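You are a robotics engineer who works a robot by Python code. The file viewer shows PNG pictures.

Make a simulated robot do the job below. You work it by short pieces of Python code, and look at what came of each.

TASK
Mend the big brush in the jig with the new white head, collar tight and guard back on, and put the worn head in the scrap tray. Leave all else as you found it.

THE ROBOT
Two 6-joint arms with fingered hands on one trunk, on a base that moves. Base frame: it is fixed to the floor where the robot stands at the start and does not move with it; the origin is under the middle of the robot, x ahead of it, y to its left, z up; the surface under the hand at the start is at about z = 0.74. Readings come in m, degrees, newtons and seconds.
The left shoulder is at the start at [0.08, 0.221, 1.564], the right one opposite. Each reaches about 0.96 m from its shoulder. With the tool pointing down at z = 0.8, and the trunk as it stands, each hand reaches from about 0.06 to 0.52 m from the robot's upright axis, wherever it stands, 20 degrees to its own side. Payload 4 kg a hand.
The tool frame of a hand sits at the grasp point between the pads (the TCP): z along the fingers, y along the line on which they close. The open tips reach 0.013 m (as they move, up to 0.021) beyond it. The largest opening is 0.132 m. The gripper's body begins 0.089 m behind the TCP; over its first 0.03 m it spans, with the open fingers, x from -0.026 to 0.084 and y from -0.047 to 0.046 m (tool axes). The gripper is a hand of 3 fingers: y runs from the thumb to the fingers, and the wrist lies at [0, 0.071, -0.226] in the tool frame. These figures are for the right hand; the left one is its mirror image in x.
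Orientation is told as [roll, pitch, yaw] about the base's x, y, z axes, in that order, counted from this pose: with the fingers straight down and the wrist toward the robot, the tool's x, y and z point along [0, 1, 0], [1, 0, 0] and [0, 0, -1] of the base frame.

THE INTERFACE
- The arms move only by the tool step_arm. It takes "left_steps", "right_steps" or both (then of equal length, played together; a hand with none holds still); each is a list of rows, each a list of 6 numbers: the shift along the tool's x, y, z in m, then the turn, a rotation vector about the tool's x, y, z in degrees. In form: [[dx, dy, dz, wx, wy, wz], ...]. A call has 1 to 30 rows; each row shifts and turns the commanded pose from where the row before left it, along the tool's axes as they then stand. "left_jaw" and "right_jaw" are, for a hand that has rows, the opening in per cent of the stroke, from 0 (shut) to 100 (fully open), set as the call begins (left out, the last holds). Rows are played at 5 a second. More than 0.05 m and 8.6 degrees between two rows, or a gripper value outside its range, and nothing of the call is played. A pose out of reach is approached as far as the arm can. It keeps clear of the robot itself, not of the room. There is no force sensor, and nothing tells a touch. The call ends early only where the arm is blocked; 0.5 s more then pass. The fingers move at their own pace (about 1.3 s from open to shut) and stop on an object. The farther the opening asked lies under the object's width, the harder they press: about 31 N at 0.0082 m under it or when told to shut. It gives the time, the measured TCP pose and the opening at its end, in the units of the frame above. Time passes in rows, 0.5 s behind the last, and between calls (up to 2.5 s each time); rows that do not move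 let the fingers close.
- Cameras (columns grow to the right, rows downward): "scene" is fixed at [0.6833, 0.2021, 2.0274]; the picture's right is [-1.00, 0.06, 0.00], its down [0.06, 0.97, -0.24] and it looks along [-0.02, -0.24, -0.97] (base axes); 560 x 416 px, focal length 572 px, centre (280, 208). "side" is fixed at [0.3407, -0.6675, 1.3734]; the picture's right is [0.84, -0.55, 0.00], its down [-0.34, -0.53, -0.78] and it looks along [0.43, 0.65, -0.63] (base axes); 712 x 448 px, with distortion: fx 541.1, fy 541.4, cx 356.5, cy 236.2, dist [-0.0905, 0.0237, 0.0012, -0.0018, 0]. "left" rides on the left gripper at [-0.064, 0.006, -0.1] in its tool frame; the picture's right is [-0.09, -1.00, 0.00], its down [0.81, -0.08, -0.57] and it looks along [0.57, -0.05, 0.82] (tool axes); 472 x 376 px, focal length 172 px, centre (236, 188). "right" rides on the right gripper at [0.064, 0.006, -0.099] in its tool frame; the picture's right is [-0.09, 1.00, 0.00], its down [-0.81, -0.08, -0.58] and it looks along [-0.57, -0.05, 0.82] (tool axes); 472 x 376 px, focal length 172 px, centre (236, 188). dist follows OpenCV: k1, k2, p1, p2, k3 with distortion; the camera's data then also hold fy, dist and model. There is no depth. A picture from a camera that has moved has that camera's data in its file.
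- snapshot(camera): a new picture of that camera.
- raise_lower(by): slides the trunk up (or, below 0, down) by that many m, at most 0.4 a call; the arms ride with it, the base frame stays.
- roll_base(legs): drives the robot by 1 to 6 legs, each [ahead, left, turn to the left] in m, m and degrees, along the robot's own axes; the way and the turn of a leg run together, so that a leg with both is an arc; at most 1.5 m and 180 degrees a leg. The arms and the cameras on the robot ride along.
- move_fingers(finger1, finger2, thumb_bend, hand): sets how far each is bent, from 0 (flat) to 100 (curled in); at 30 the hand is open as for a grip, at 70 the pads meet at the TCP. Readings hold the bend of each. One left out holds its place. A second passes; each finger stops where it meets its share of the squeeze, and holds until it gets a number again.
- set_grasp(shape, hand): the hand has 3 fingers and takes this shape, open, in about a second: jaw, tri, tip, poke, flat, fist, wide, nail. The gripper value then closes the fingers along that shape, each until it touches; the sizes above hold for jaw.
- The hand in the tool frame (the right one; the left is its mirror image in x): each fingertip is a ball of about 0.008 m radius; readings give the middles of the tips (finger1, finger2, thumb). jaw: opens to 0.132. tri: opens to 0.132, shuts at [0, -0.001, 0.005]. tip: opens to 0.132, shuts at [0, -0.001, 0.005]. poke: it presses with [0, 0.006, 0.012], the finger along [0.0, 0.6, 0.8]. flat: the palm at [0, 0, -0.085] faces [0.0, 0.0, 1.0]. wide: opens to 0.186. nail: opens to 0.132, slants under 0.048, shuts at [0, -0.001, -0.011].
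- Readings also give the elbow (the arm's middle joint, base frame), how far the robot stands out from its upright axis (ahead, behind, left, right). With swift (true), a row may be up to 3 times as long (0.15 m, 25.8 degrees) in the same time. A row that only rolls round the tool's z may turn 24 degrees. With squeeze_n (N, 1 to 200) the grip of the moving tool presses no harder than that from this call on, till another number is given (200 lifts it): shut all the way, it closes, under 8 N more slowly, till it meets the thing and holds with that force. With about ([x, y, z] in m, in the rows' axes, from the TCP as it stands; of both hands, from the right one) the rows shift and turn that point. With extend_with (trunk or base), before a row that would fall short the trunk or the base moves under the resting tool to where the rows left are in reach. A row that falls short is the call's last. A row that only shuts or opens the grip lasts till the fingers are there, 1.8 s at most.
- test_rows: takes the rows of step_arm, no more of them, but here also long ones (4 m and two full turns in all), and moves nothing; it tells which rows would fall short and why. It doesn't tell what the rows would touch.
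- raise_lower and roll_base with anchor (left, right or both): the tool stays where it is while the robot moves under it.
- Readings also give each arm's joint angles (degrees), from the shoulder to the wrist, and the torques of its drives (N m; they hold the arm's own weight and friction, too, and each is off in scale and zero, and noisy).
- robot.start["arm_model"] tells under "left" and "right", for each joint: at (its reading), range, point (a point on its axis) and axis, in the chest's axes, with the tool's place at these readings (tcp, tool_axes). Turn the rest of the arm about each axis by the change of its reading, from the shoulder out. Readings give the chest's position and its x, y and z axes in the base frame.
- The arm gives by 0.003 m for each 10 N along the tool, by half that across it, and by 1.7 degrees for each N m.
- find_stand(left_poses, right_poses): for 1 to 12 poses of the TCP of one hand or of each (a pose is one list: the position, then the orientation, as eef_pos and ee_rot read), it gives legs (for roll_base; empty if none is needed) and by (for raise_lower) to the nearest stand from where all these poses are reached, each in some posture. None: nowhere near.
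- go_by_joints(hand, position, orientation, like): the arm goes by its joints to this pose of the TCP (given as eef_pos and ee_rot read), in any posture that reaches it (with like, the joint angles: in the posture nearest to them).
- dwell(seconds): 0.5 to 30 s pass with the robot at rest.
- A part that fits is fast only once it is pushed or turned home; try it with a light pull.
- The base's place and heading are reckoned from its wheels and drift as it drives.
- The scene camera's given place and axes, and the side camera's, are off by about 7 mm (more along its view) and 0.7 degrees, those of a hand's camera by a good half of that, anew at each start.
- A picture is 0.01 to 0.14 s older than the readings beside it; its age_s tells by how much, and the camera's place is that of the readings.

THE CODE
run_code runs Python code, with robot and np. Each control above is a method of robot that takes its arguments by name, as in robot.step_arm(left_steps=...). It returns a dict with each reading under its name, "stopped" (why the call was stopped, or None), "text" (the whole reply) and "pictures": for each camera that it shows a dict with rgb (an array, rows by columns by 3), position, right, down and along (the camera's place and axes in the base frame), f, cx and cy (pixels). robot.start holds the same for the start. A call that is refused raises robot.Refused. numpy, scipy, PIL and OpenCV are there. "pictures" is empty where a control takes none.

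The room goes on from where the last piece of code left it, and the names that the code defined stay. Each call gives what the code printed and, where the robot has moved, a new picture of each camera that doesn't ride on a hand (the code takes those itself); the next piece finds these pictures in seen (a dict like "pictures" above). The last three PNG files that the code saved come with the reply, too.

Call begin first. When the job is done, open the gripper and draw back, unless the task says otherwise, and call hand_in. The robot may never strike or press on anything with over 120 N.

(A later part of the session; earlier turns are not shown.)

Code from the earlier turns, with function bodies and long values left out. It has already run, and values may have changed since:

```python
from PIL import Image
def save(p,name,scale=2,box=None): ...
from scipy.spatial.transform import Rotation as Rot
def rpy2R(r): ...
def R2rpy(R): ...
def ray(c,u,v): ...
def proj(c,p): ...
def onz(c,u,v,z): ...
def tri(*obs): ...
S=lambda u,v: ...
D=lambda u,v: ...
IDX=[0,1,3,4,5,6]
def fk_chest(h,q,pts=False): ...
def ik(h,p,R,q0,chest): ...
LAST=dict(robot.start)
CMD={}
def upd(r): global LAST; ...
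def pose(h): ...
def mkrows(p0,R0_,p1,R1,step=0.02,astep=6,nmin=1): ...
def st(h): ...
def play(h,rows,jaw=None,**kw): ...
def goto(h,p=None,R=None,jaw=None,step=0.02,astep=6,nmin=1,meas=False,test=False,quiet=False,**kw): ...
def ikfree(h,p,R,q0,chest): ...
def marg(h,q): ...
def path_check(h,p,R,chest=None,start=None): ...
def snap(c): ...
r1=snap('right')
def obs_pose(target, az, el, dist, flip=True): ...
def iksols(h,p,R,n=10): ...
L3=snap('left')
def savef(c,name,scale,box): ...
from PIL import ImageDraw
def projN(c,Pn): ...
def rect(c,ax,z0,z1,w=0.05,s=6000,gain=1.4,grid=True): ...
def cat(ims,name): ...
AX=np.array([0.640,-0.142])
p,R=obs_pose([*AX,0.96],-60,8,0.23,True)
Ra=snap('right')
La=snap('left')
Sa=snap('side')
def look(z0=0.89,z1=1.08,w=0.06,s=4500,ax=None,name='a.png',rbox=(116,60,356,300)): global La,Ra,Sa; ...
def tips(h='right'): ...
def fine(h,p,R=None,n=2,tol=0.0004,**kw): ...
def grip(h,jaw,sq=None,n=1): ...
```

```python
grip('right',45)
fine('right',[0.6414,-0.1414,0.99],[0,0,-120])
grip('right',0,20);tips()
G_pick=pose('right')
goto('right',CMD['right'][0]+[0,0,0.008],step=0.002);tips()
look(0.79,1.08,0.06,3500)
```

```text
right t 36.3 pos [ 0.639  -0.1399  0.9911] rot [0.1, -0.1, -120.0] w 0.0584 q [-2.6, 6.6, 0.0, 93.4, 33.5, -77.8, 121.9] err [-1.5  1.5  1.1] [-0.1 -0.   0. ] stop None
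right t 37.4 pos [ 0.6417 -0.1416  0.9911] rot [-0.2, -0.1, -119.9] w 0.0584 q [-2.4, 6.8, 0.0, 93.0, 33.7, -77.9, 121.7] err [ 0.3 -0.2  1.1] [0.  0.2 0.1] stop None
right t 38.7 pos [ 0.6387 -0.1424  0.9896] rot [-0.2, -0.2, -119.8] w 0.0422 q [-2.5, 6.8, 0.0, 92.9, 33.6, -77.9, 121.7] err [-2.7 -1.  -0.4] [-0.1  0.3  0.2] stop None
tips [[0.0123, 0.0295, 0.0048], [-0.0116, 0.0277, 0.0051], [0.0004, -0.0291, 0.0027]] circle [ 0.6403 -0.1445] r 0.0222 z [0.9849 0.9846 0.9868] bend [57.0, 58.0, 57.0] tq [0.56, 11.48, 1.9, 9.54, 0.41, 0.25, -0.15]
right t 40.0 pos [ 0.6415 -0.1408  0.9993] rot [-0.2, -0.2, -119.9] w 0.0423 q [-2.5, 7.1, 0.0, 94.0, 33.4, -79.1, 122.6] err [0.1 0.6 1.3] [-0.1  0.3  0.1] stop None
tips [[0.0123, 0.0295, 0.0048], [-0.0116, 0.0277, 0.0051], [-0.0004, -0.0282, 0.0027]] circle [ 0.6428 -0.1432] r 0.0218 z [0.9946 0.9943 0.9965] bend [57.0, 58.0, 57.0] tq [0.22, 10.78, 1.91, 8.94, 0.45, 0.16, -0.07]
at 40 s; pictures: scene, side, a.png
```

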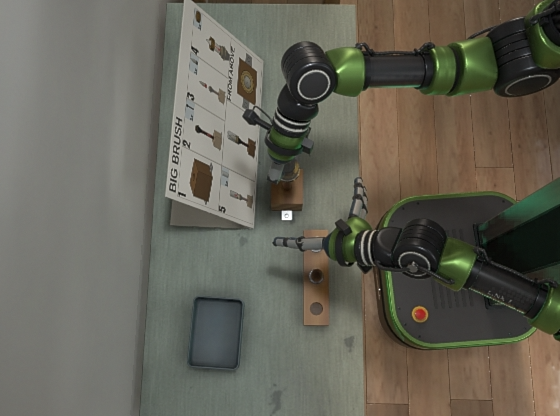

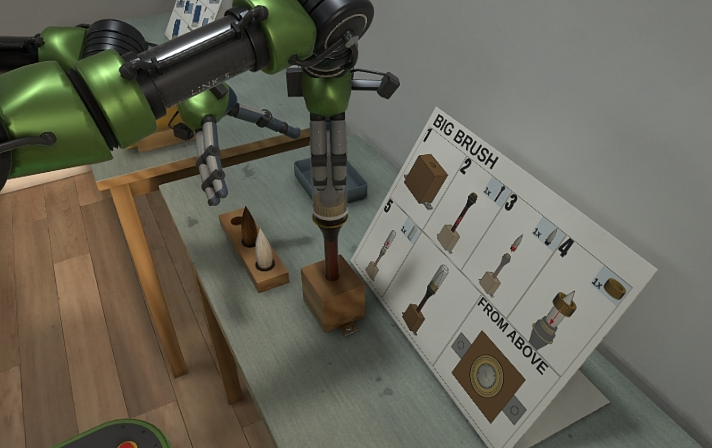

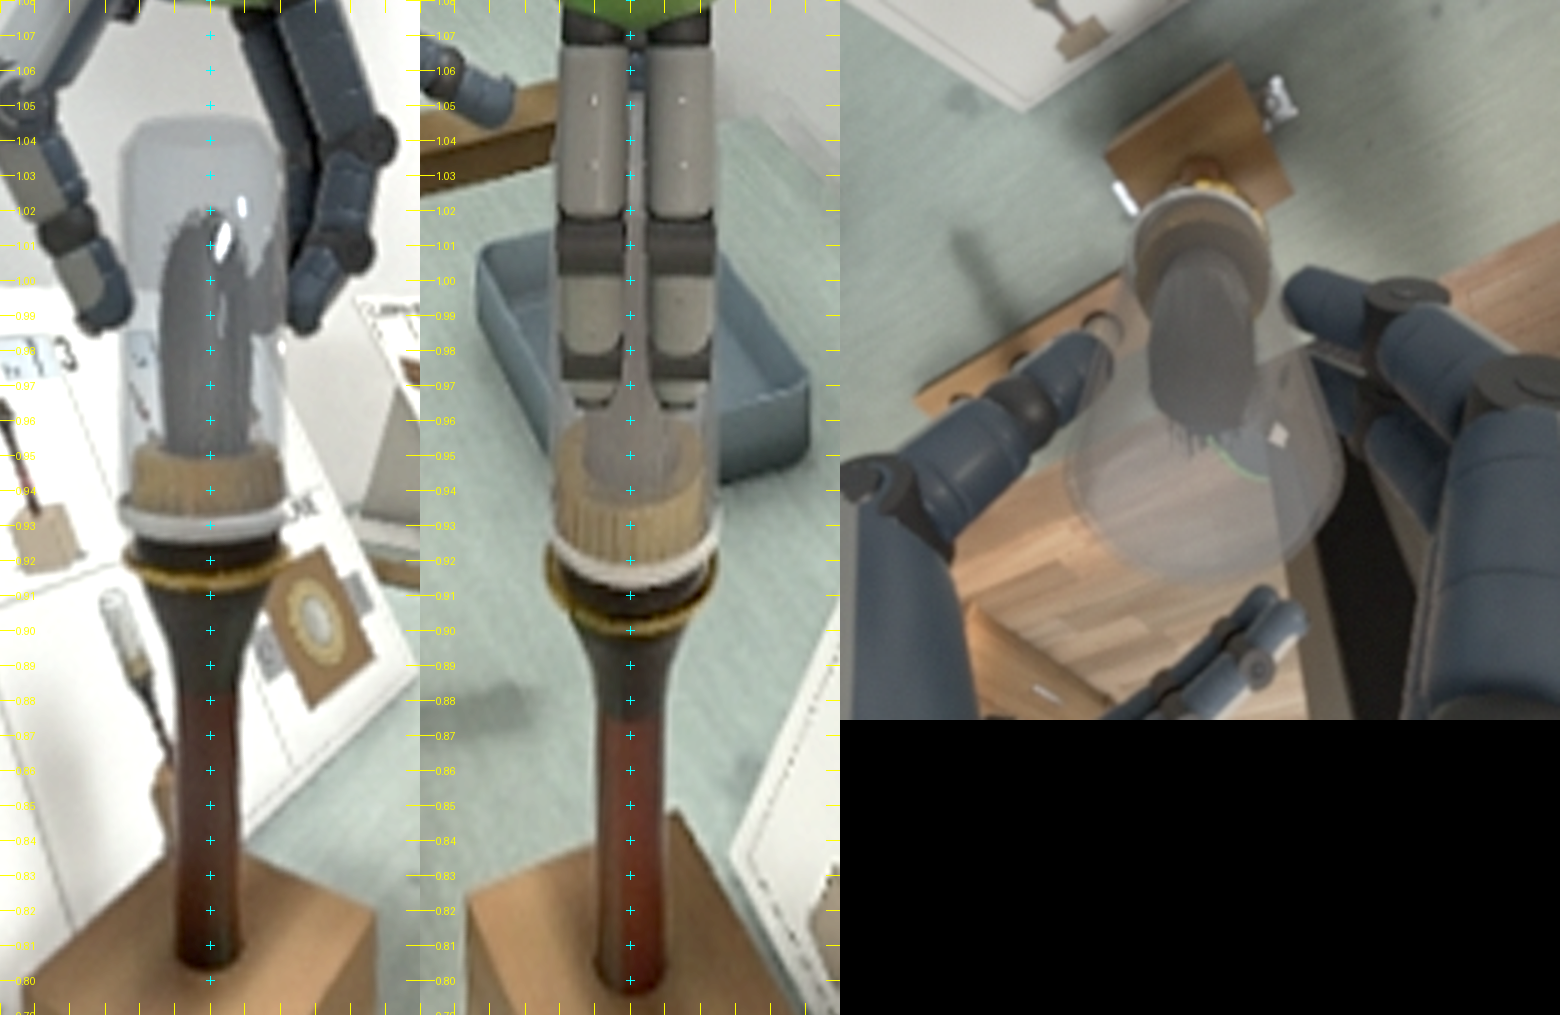

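```python
ERR=[]
_st=st
def st(h):
    _st(h)
    if h=='right': ERR.append(np.r_[pose(h)[0]-CMD[h][0],CMD[h][0]])
goto('right',CMD['right'][0]+[0,0,0.03],step=0.005)
goto('right',[*CMD['right'][0][:2],1.115],step=0.01);tips()
look(0.89,1.15,0.06,3500)
def zon(c,u,v,xy):
    o,d=ray(c,u,v);t=((np.array(xy)-o[:2])@d[:2])/(d[:2]@d[:2]);return o+t*d
pc=onz(L3,583/2.5,165/2.5,0.807);print(pc,zon(L3,593/2.5,50/2.5,pc[:2]))
pc=onz(r1,226/2,298/2,0.807);print(pc,zon(r1,272/2,268/2,pc[:2]))
path_check('right',[0.57,-0.43,0.811],[0,0,-120])
path_check('right',[0.55,-0.28,0.755],[0,0,-120])
```

```text
right t 41.5 pos [ 0.641  -0.1391  1.0287] rot [-0.1, -0.1, -119.9] w 0.0423 q [-2.5, 7.5, 0.0, 98.6, 33.0, -83.2, 125.2] err [-0.4  2.3  0.7] [-0.   0.1  0.1] stop None
right t 43.8 pos [ 0.6409 -0.141   1.1178] rot [-0.2, -0.1, -119.9] w 0.0423 q [-2.6, 11.4, 0.0, 108.9, 32.9, -95.0, 133.1] err [-0.5  0.4  2.8] [0.  0.2 0.1] stop None
tips [[0.0123, 0.0295, 0.0048], [-0.0116, 0.0277, 0.0051], [-0.0004, -0.0282, 0.0027]] circle [ 0.6422 -0.1434] r 0.0218 z [1.113  1.1128 1.1151] bend [57.0, 58.0, 57.0] tq [0.27, 11.52, 2.28, 8.69, 0.28, 0.17, -0.07]
[ 0.6102 -0.1029  0.807 ] [ 0.6101 -0.103   0.7373]
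[ 0.6011 -0.1776  0.807 ] [ 0.601  -0.1776  0.7414]
right margins [20, 22, 24, 26, 28, 30, 32, 35, 40] [ 37.  19.   0.  45.  41. -75.  68.]
right margins [20, 24, 29, 33, 38, 42, 46, 50, 46] [ 20.   8.   0.  49.  47. -59.  74.]
at 44 s; pictures: scene, side, a.png
```

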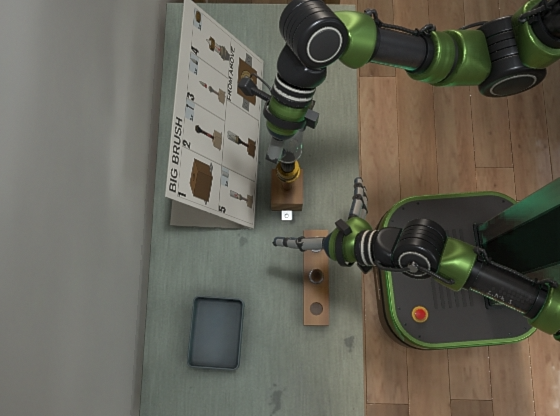

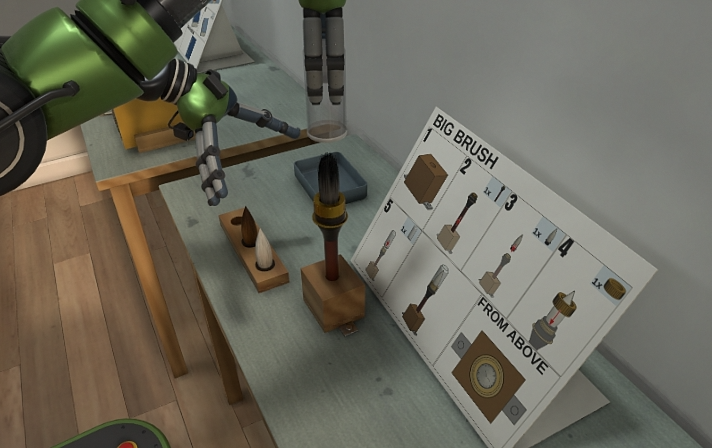

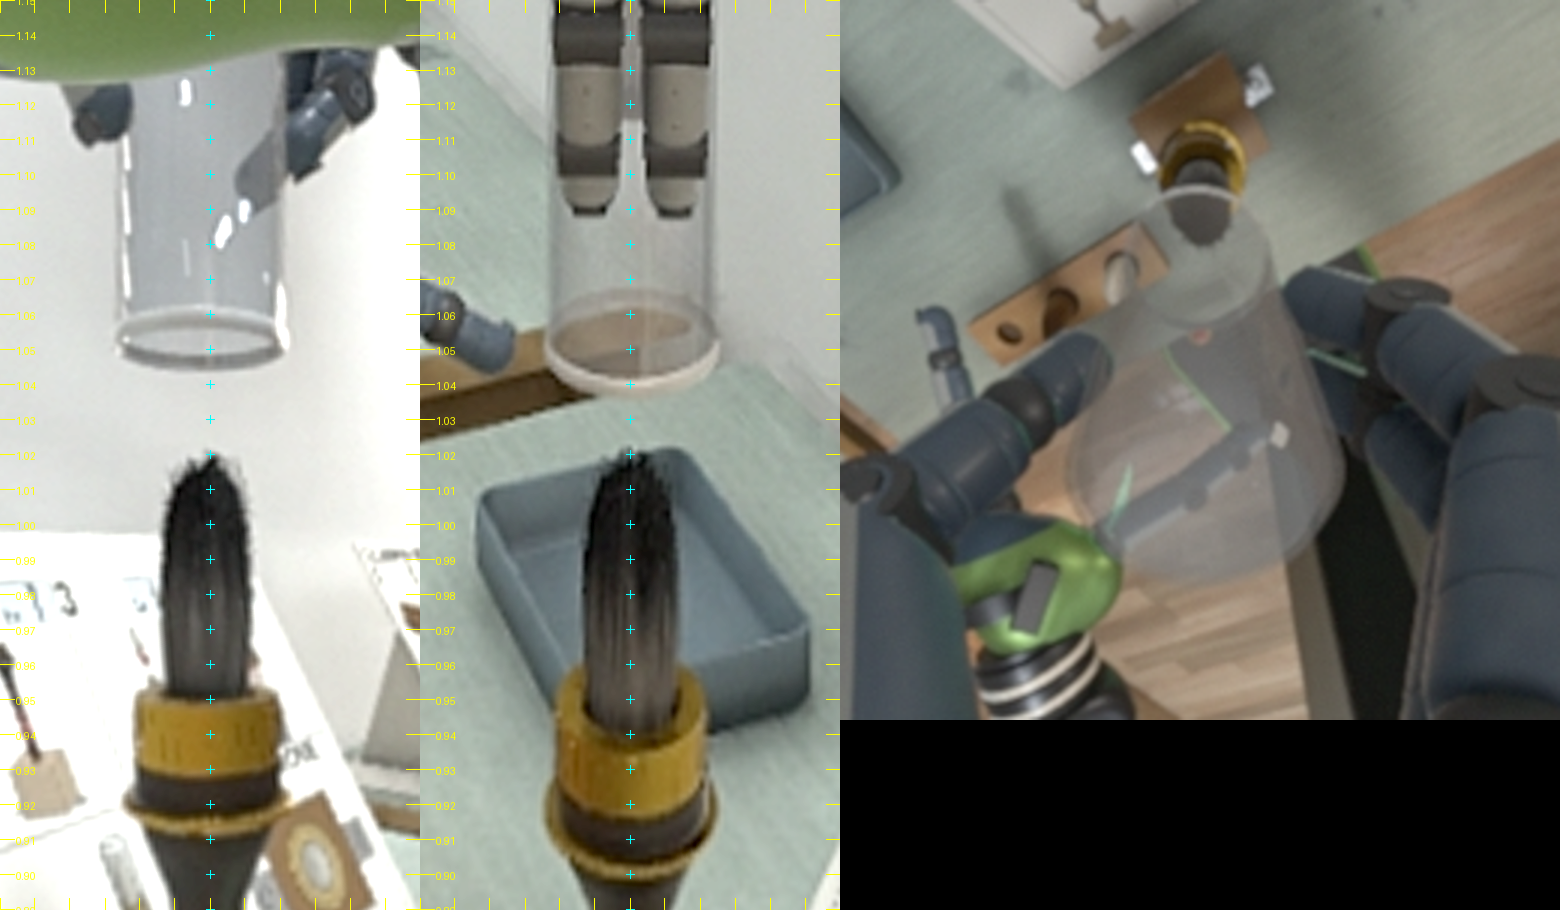

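```python
GREF=(Ra,La,Sa,CMD['right'])
BARE=(La,Sa)
goto('right',[0.58,-0.30,1.10])
goto('right',[0.56,-0.42,0.90])
goto('right',[0.56,-0.42,0.82],step=0.01);tips()
look(0.72,0.88,0.06,4500,ax=[0.56,-0.422])
```

```text
right t 46.3 pos [ 0.5801 -0.2995  1.1004] rot [-0.2, -0.1, -119.9] w 0.0424 q [21.1, 5.4, 0.0, 113.6, 41.4, -106.5, 115.7] err [0.1 0.5 0.4] [0.  0.2 0.1] stop None
right t 49.3 pos [ 0.5586 -0.4194  0.8991] rot [-0.2, -0.1, -119.9] w 0.0424 q [37.0, 8.7, 0.0, 75.4, 39.6, -89.9, 80.8] err [-1.4  0.6 -0.9] [0.  0.2 0.1] stop None
right t 51.4 pos [ 0.5606 -0.4202  0.8216] rot [-0.2, -0.1, -119.9] w 0.0424 q [37.1, 14.2, 0.0, 54.2, 40.7, -77.9, 70.6] err [ 0.6 -0.2  1.6] [0.  0.2 0.1] stop None
tips [[0.0123, 0.0295, 0.0048], [-0.012, 0.0279, 0.0047], [-0.0001, -0.0293, 0.0029]] circle [ 0.5618 -0.422 ] r 0.0223 z [0.8168 0.817  0.8186] bend [57.0, 58.0, 57.0] tq [1.02, 10.96, 1.79, 7.78, 0.42, -0.28, -0.16]
at 51 s; pictures: scene, side, a.png
```

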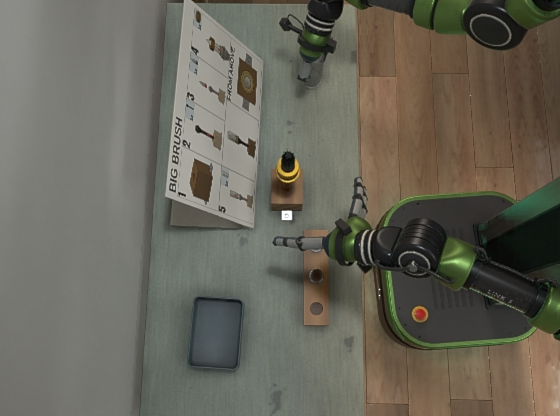

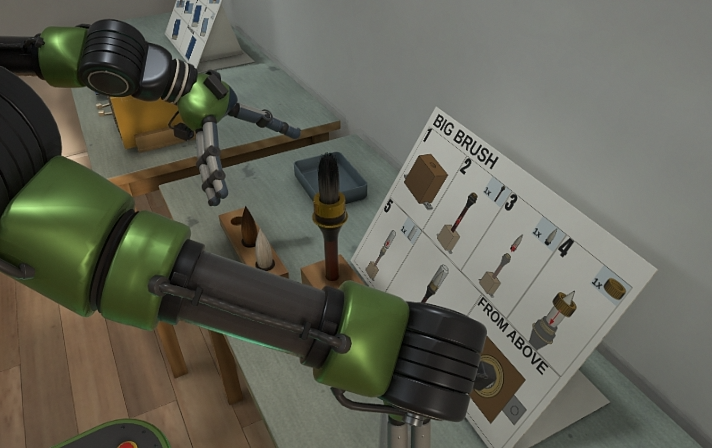

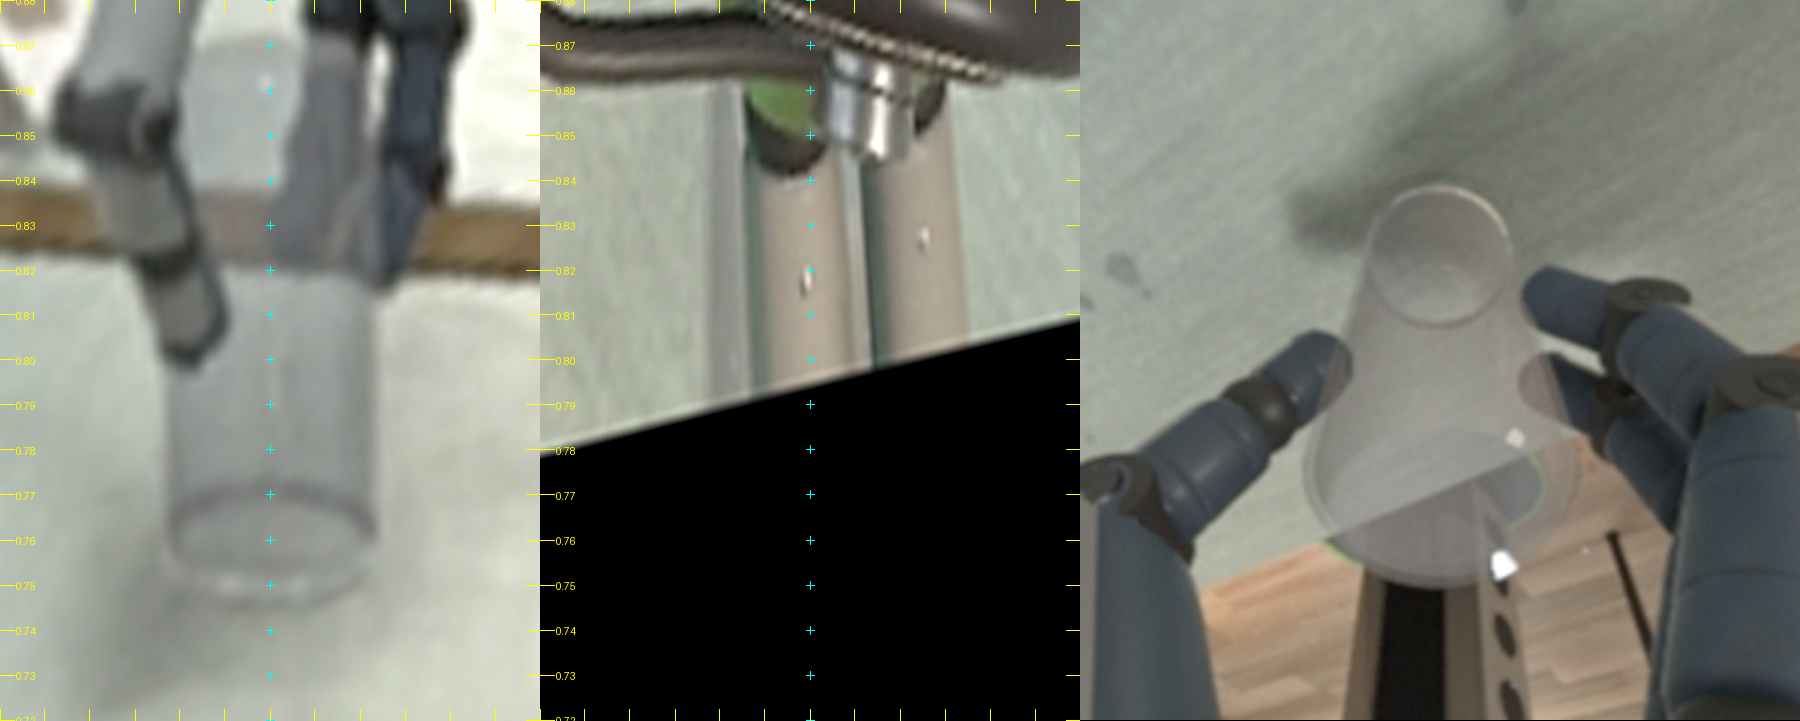

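```python
def probe(h,dz,n,thr=2.0,verbose=True):
    tq0=None
    for i in range(n):
        goto(h,CMD[h][0]+[0,0,dz],quiet=True)
        tq=np.array(LAST[h+'_joint torques'])
        if verbose: print('z %.4f'%CMD[h][0][2],'meas',pose(h)[0],'tq',tq,'w',LAST[h+'_grip_width'])
        if tq0 is None: tq0=tq
        elif abs(tq[1]-tq0[1])>thr: return True
        if LAST['stopped']: return True
    return False
probe('right',-0.002,8,thr=1.5)
look(0.72,0.88,0.06,4500,ax=[0.56,-0.422])
```

```text
z 0.8180 meas [ 0.5615 -0.4208  0.8205] tq [ 0.5  11.77  1.85  7.21  0.5  -0.26 -0.16] w 0.0424
z 0.8160 meas [ 0.5603 -0.4201  0.8157] tq [ 0.76 11.63  2.07  7.41  0.46 -0.25 -0.13] w 0.0424
z 0.8140 meas [ 0.56   -0.4211  0.8137] tq [ 0.99 11.81  2.1   7.22  0.42 -0.26 -0.14] w 0.0424
z 0.8120 meas [ 0.5597 -0.4207  0.8128] tq [ 0.51 11.76  2.12  7.16  0.49 -0.26 -0.15] w 0.0424
z 0.8100 meas [ 0.561  -0.4217  0.81  ] tq [ 1.02 11.82  2.07  6.88  0.44 -0.25 -0.18] w 0.0424
z 0.8080 meas [ 0.561  -0.4214  0.808 ] tq [ 1.43 11.72  2.04  7.11  0.42 -0.27 -0.14] w 0.0424
z 0.8060 meas [ 0.5613 -0.4224  0.8058] tq [ 0.54 12.26  1.98  6.71  0.47 -0.27 -0.13] w 0.0424
z 0.8040 meas [ 0.5615 -0.4217  0.8052] tq [ 0.58 10.06  1.91  5.71  0.06 -0.31 -0.08] w 0.0428
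at 56 s; pictures: scene, side, a.png
```

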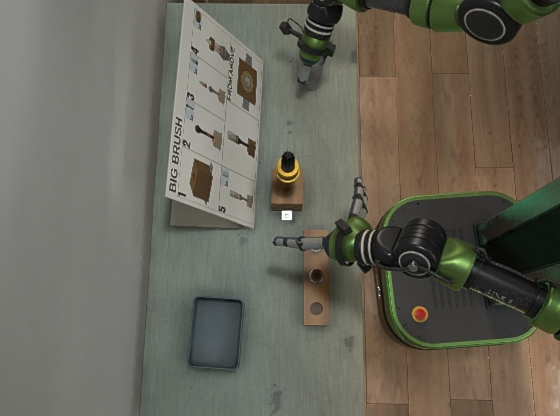

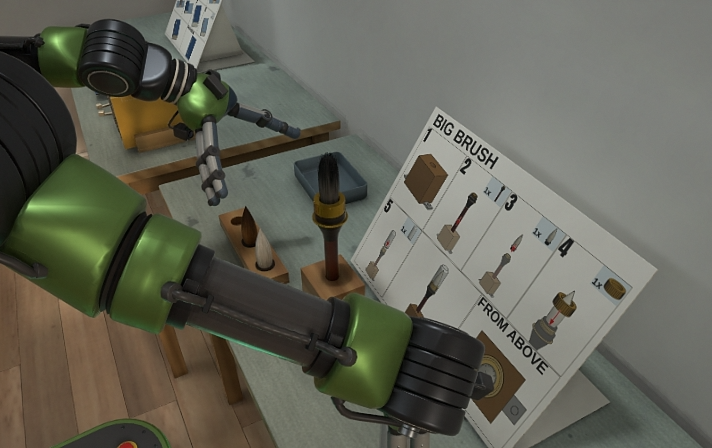

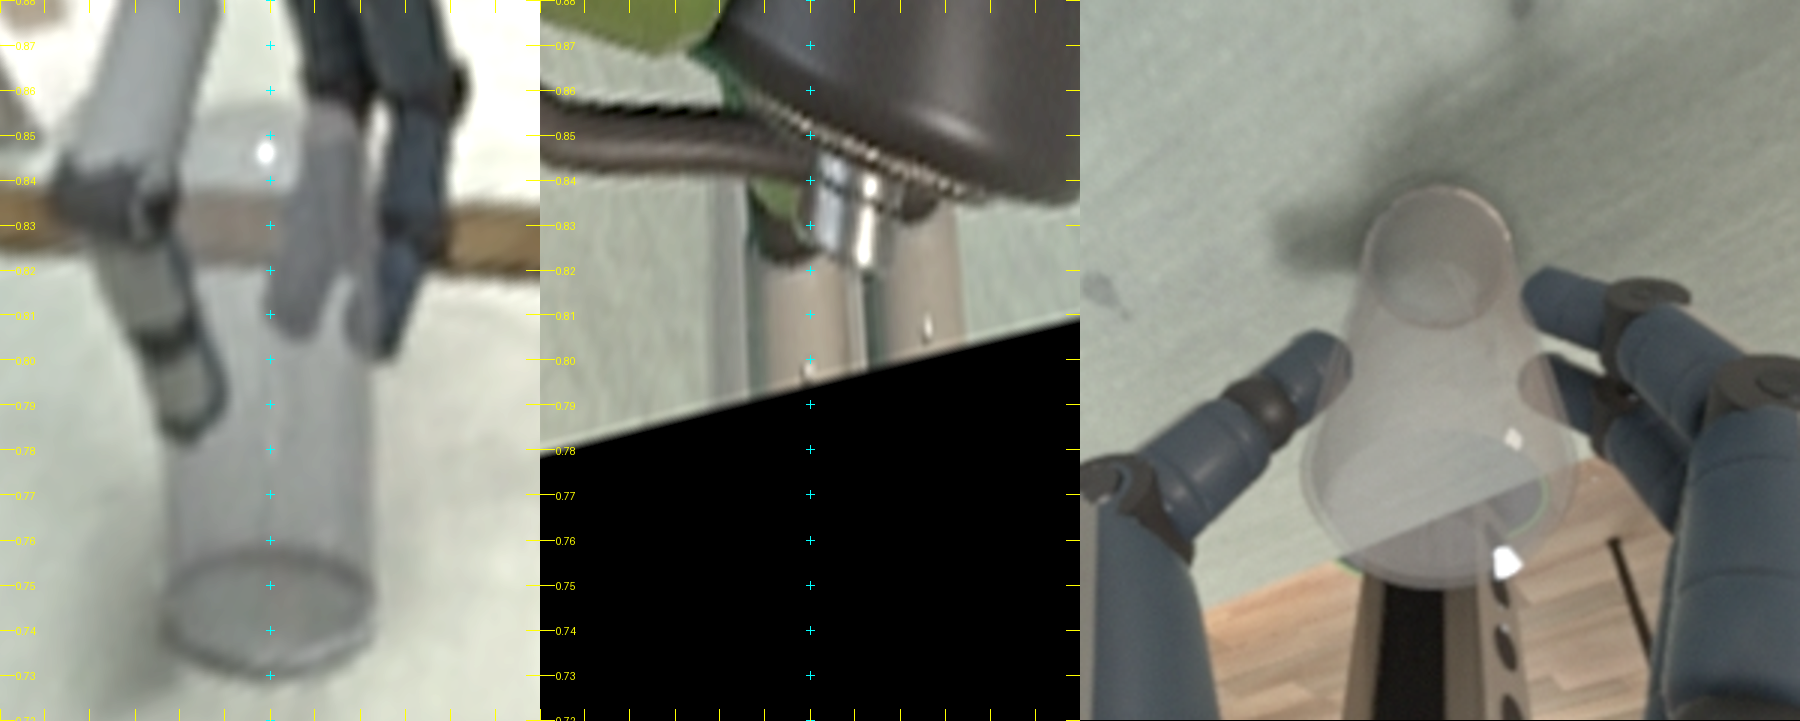

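```python
goto('right',CMD['right'][0]+[0,0,0.001],quiet=True)
G_park=CMD['right']
grip('right',55)
Rg=snap('right')
goto('right',CMD['right'][0]+[0,0,0.09],step=0.012)
Rg2=snap('right')
goto('right',[0.59,-0.28,1.06])
goto('right',[0.6412,-0.1414,1.06],[0,0,-120])
goto('right',[0.6412,-0.1414,0.949],step=0.01)
save(Rg2,'b.png',2)
look(0.89,1.07);tips()
print(np.array(ERR)[:,:3].mean(0))
```

```text
right t 58.1 pos [ 0.5599 -0.4227  0.8042] rot [-0.2, -0.1, -119.9] w 0.07 q [37.1, 16.2, 0.0, 47.9, 41.3, -74.7, 67.8] err [-0.1 -2.7 -0.8] [0.  0.2 0.1] stop None
right t 60.1 pos [ 0.5592 -0.4211  0.8926] rot [-0.1, -0.1, -119.9] w 0.0703 q [37.0, 9.1, 0.0, 73.8, 39.5, -89.0, 80.1] err [-0.8 -1.1 -2.4] [-0.   0.1  0.1] stop None
right t 62.8 pos [ 0.5889 -0.2816  1.0595] rot [-0.2, -0.2, -119.9] w 0.0703 q [17.9, 3.6, 0.0, 108.5, 39.4, -99.4, 113.3] err [-1.1 -1.6 -0.5] [-0.1  0.3  0.1] stop None
right t 65.5 pos [ 0.6424 -0.1417  1.0593] rot [-0.2, -0.1, -119.9] w 0.0703 q [-2.4, 8.8, 0.0, 102.1, 32.8, -87.2, 127.8] err [ 1.2 -0.3 -0.7] [0.  0.2 0.1] stop None
right t 68.3 pos [ 0.6417 -0.1441  0.9473] rot [-0.2, -0.1, -119.9] w 0.0703 q [-2.2, 7.0, 0.0, 85.7, 34.8, -72.2, 117.5] err [ 0.5 -2.7 -1.7] [0.  0.2 0.1] stop None
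tips [[0.012, 0.045, 0.0053], [-0.0117, 0.044, 0.0057], [0.0, -0.0443, 0.0025]] circle [ 0.643  -0.1459] r 0.0372 z [0.942  0.9417 0.9447] bend [48.0, 48.0, 48.0] tq [0.59, 9.6, 1.98, 8.55, 0.36, 0.15, -0.15]
[-0.0002 -0.0005 -0.0002]
at 68 s; pictures: scene, side, b.png, a.png
```

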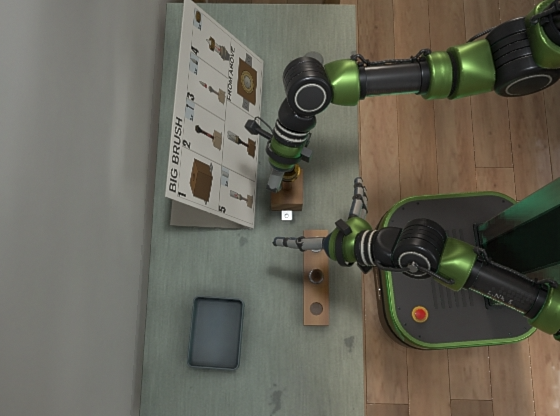

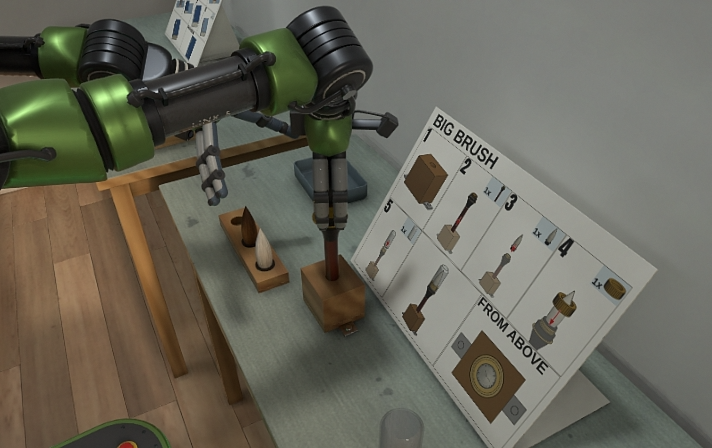

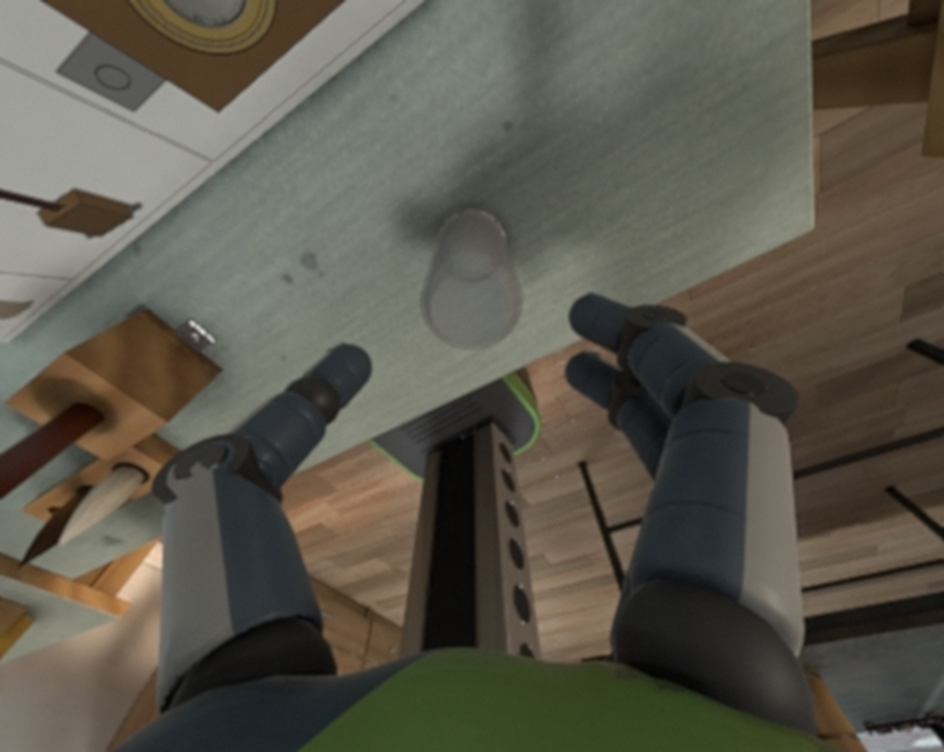

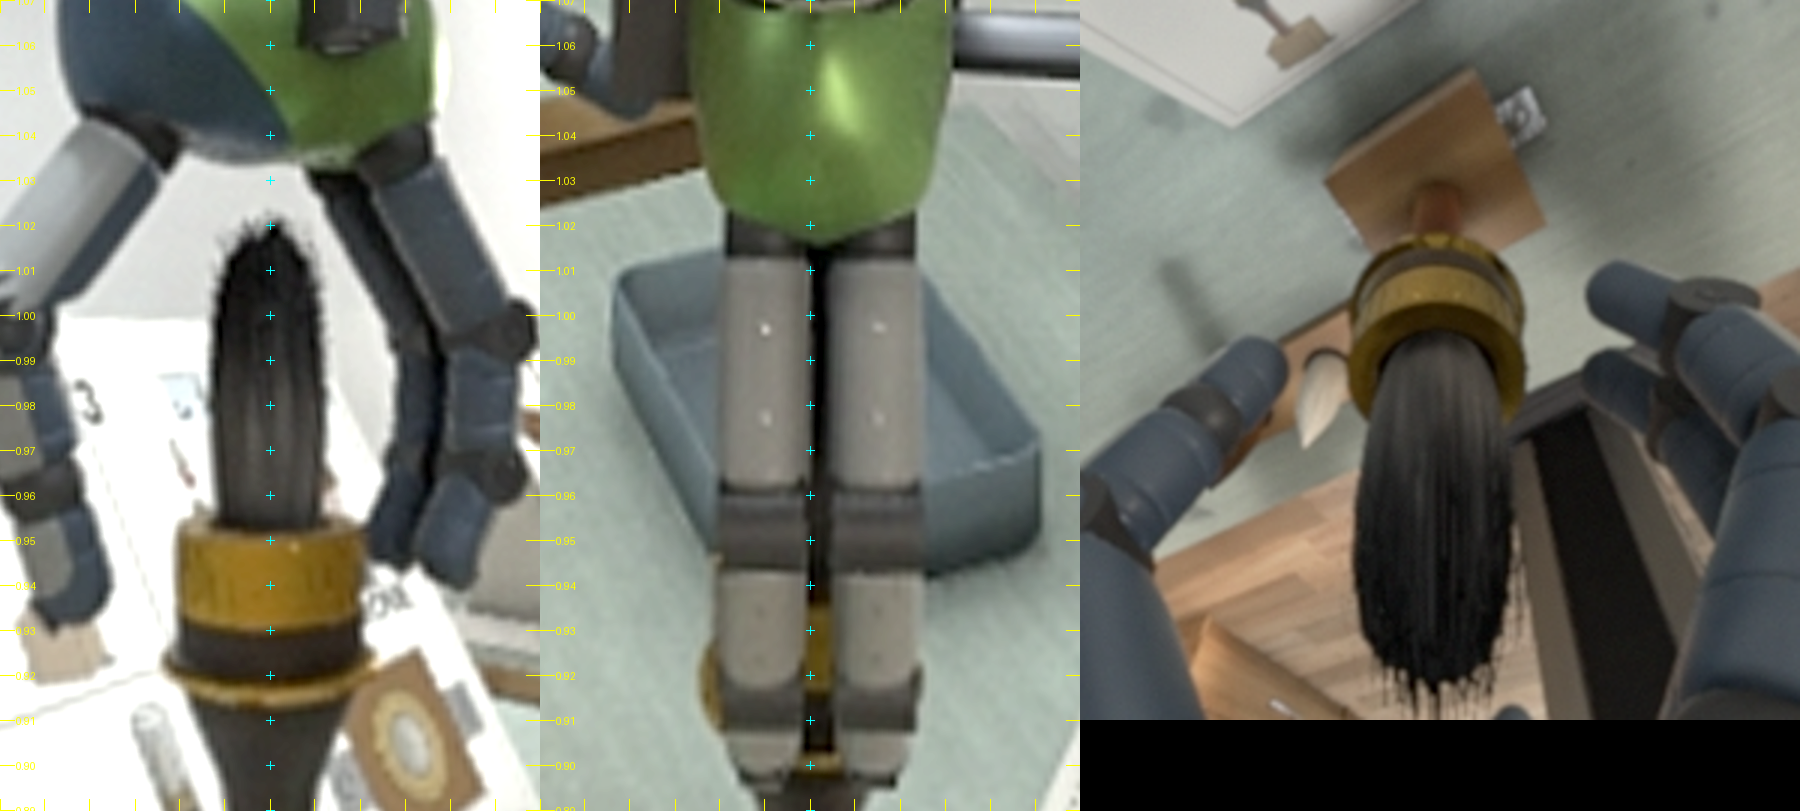

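```python
AXC=np.array([0.6392,-0.1422]);YO=0.0018
def cpose(yaw,z,ax=None):
    ax=AXC if ax is None else ax
    R=rpy2R([0,0,yaw]);return np.array([ax[0],ax[1],z])-YO*R[:,1],R
def turn(y0,y1,z0,z1,astep=6,jaw=None,ax=None,quiet=False,**kw):
    n=max(1,int(np.ceil(abs(y1-y0)/astep)));rows=[];p0,Ra_=CMD['right']
    for s in np.linspace(0,1,n+1)[1:]:
        p,R=cpose(y0+(y1-y0)*s,z0+(z1-z0)*s,ax);rows+=mkrows(p0,Ra_,p,R,0.04,24);p0,Ra_=p,R
    CMD['right']=(p0,Ra_);ok=play('right',rows,jaw,**kw)
    if not quiet: st('right')
    return ok
goto('right',*cpose(-120,0.949))
ims=[];PICS={}
y=-120
for yn in (-155,-120,-85,-50):
    turn(y,yn,0.949,0.949,astep=8);y=yn
    c=snap('right');PICS[yn]=c
    im=Image.fromarray(np.clip(255*(c['rgb']/255.)**0.8*1.2,0,255).astype(np.uint8)).crop((196,125,276,225)).resize((480,600),Image.BICUBIC)
    d=ImageDraw.Draw(im)
    for u in range(0,480,60): d.line([u,0,u,600],fill=(0,255,255),width=1)
    for v in range(30,600,60): d.line([0,v,480,v],fill=(0,255,255),width=1)
    ims.append(im)
cat(ims,'a.png')
```

```text
right t 69.0 pos [ 0.6403 -0.1421  0.9469] rot [-0.2, -0.1, -119.9] w 0.0703 q [-2.4, 6.8, 0.0, 86.0, 34.7, -72.1, 117.6] err [ 0.2 -1.5 -2.1] [0.  0.2 0.1] stop None
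right t 70.5 pos [ 0.6409 -0.1418  0.9486] rot [0.1, 0.0, -155.0] w 0.0703 q [-7.1, 2.7, 0.0, 90.9, 13.9, -55.6, 158.2] err [ 0.1 -0.4 -0.4] [-0.1 -0.  -0. ] stop None
right t 72.0 pos [ 0.6418 -0.1411  0.948 ] rot [0.4, 0.0, -120.1] w 0.0703 q [-2.5, 6.8, 0.0, 86.1, 34.5, -71.9, 117.6] err [ 1.7 -0.5 -1. ] [-0.2 -0.3 -0.1] stop None
right t 73.5 pos [ 0.6407 -0.1422  0.9479] rot [0.3, -0.2, -85.2] w 0.0703 q [-1.2, 13.1, 0.0, 77.8, 39.8, -92.7, 87.4] err [ 1.7 -1.8 -1.1] [-0.2 -0.3 -0.2] stop None
right t 74.9 pos [ 0.6393 -0.1418  0.9465] rot [0.3, 0.0, -50.0] w 0.0703 q [-2.7, 19.7, 0.0, 68.3, 33.4, -110.8, 58.4] err [ 1.3 -1.  -2.5] [ 0.2 -0.2 -0. ] stop None
at 75 s; pictures: scene, side, a.png
```

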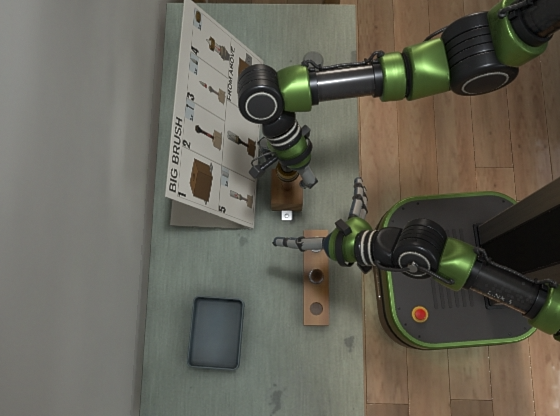

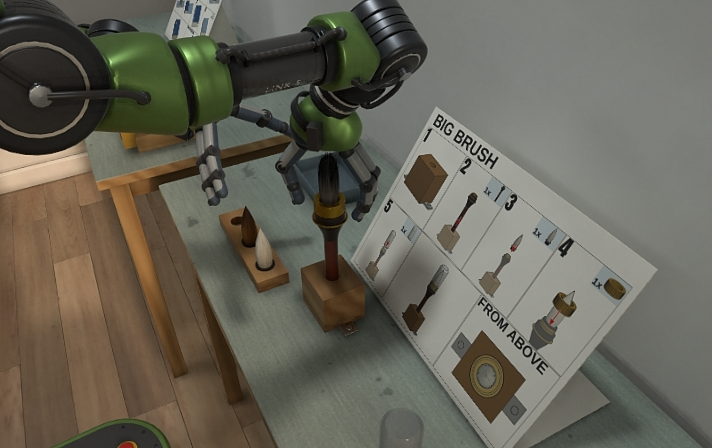

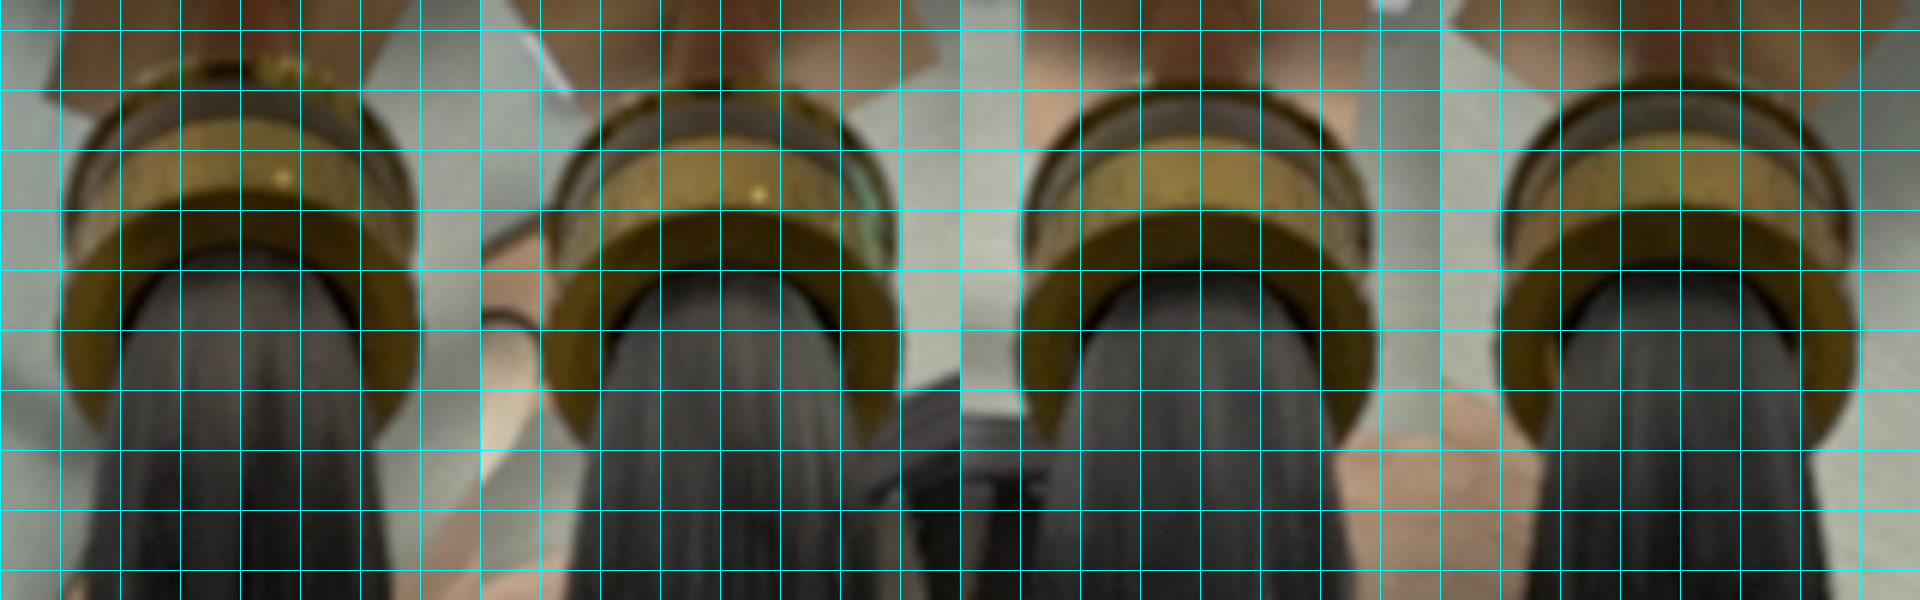

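```python
def jac(h):
    q=np.array(LAST[h+'_joint angles']);p0,R0_=fk_chest(h,q);J=np.zeros((6,6))
    for k,i in enumerate(IDX):
        q2=q.copy();q2[i]+=0.01;p,R=fk_chest(h,q2)
        J[:,k]=np.r_[p-p0,Rot.from_matrix(R@R0_.T).as_rotvec()]/np.radians(0.01)
    return J
def wrench(h='right'):
    return np.linalg.solve(jac(h).T,np.array(LAST[h+'_joint torques'])[IDX])
turn(-50,-155,0.949,0.949,astep=10)
FREE={}
y=-155
for yn in (-150,-140,-125,-110,-90,-70,-50):
    turn(y,yn,0.949,0.949,astep=5,quiet=True);y=yn;FREE[yn]=np.array(LAST['right_joint torques'])
turn(-50,-155,0.949,0.949,astep=10)
grip('right',0,30);tips()
C0=(snap('right'),snap('left'),snap('side'))
y=-155
for yn in (-150,-140,-125):
    turn(y,yn,0.949,0.949,astep=3,quiet=True);y=yn
    d=np.array(LAST['right_joint torques'])-FREE[yn]
    print(yn,LAST['right_ee_rot'],pose('right')[0],LAST['right_grip_width'],'dtq',d,'W',np.linalg.solve(jac('right').T,d[IDX]))
look(0.89,1.07);tips()
cat([rect(c,AX,0.9,0.98,0.04,8000) for c in (C0[1],La)],'b.png')
```

```text
right t 77.5 pos [ 0.6412 -0.1433  0.9481] rot [0.1, 0.4, -155.0] w 0.0703 q [-6.8, 2.7, 0.0, 90.8, 14.2, -55.3, 157.8] err [ 0.4 -1.9 -0.9] [ 0.1 -0.4 -0. ] stop None
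right t 87.8 pos [ 0.6416 -0.1425  0.9496] rot [0.0, 0.3, -155.1] w 0.0703 q [-7.0, 2.6, 0.0, 91.1, 13.9, -55.4, 158.1] err [ 0.8 -1.1  0.6] [ 0.1 -0.3 -0.1] stop None
right t 90.5 pos [ 0.6394 -0.1426  0.9469] rot [0.1, 0.1, -155.0] w 0.0363 q [-7.1, 2.6, 0.0, 90.9, 13.8, -55.6, 158.1] err [-1.4 -1.2 -2.1] [-0.  -0.1 -0. ] stop None
tips [[0.012, 0.0254, 0.0046], [-0.012, 0.0249, 0.0051], [0.0, -0.0258, 0.003]] circle [ 0.6386 -0.1435] r 0.0189 z [0.9423 0.9417 0.9439] bend [60.0, 60.0, 59.0] tq [0.19, 9.17, 2.33, 10.14, 0.12, -0.05, 0.03]
-150 [0.3, 0.0, -150.5] [ 0.6403 -0.1416  0.9484] 0.0361 dtq [ 0.52  1.45 -0.29  1.74 -0.02  0.34 -0.18] W [-1.2203 -1.6746  4.0091  0.2587 -0.4057  0.1556]
-140 [-0.1, 0.0, -140.7] [ 0.6399 -0.141   0.9484] 0.0358 dtq [-0.2   2.61 -0.23  1.28  0.23  0.41 -0.32] W [3.2629 0.0599 1.8796 0.1656 0.2832 0.4367]
-125 [0.0, -0.3, -125.2] [ 0.639  -0.1411  0.948 ] 0.0358 dtq [-0.91  2.49 -0.06  1.64  0.48  0.38 -0.07] W [ 1.495   2.1655  3.3455 -0.1766  0.0434  0.0367]
tips [[0.012, 0.0254, 0.0046], [-0.0126, 0.0228, 0.0042], [-0.0004, -0.0254, 0.0025]] circle [ 0.6402 -0.1431] r 0.0184 z [0.9435 0.9439 0.9454] bend [60.0, 61.0, 59.0] tq [0.4, 12.83, 1.98, 10.04, 0.85, 0.4, -0.22]
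at 94 s; pictures: scene, side, a.png, b.png
```

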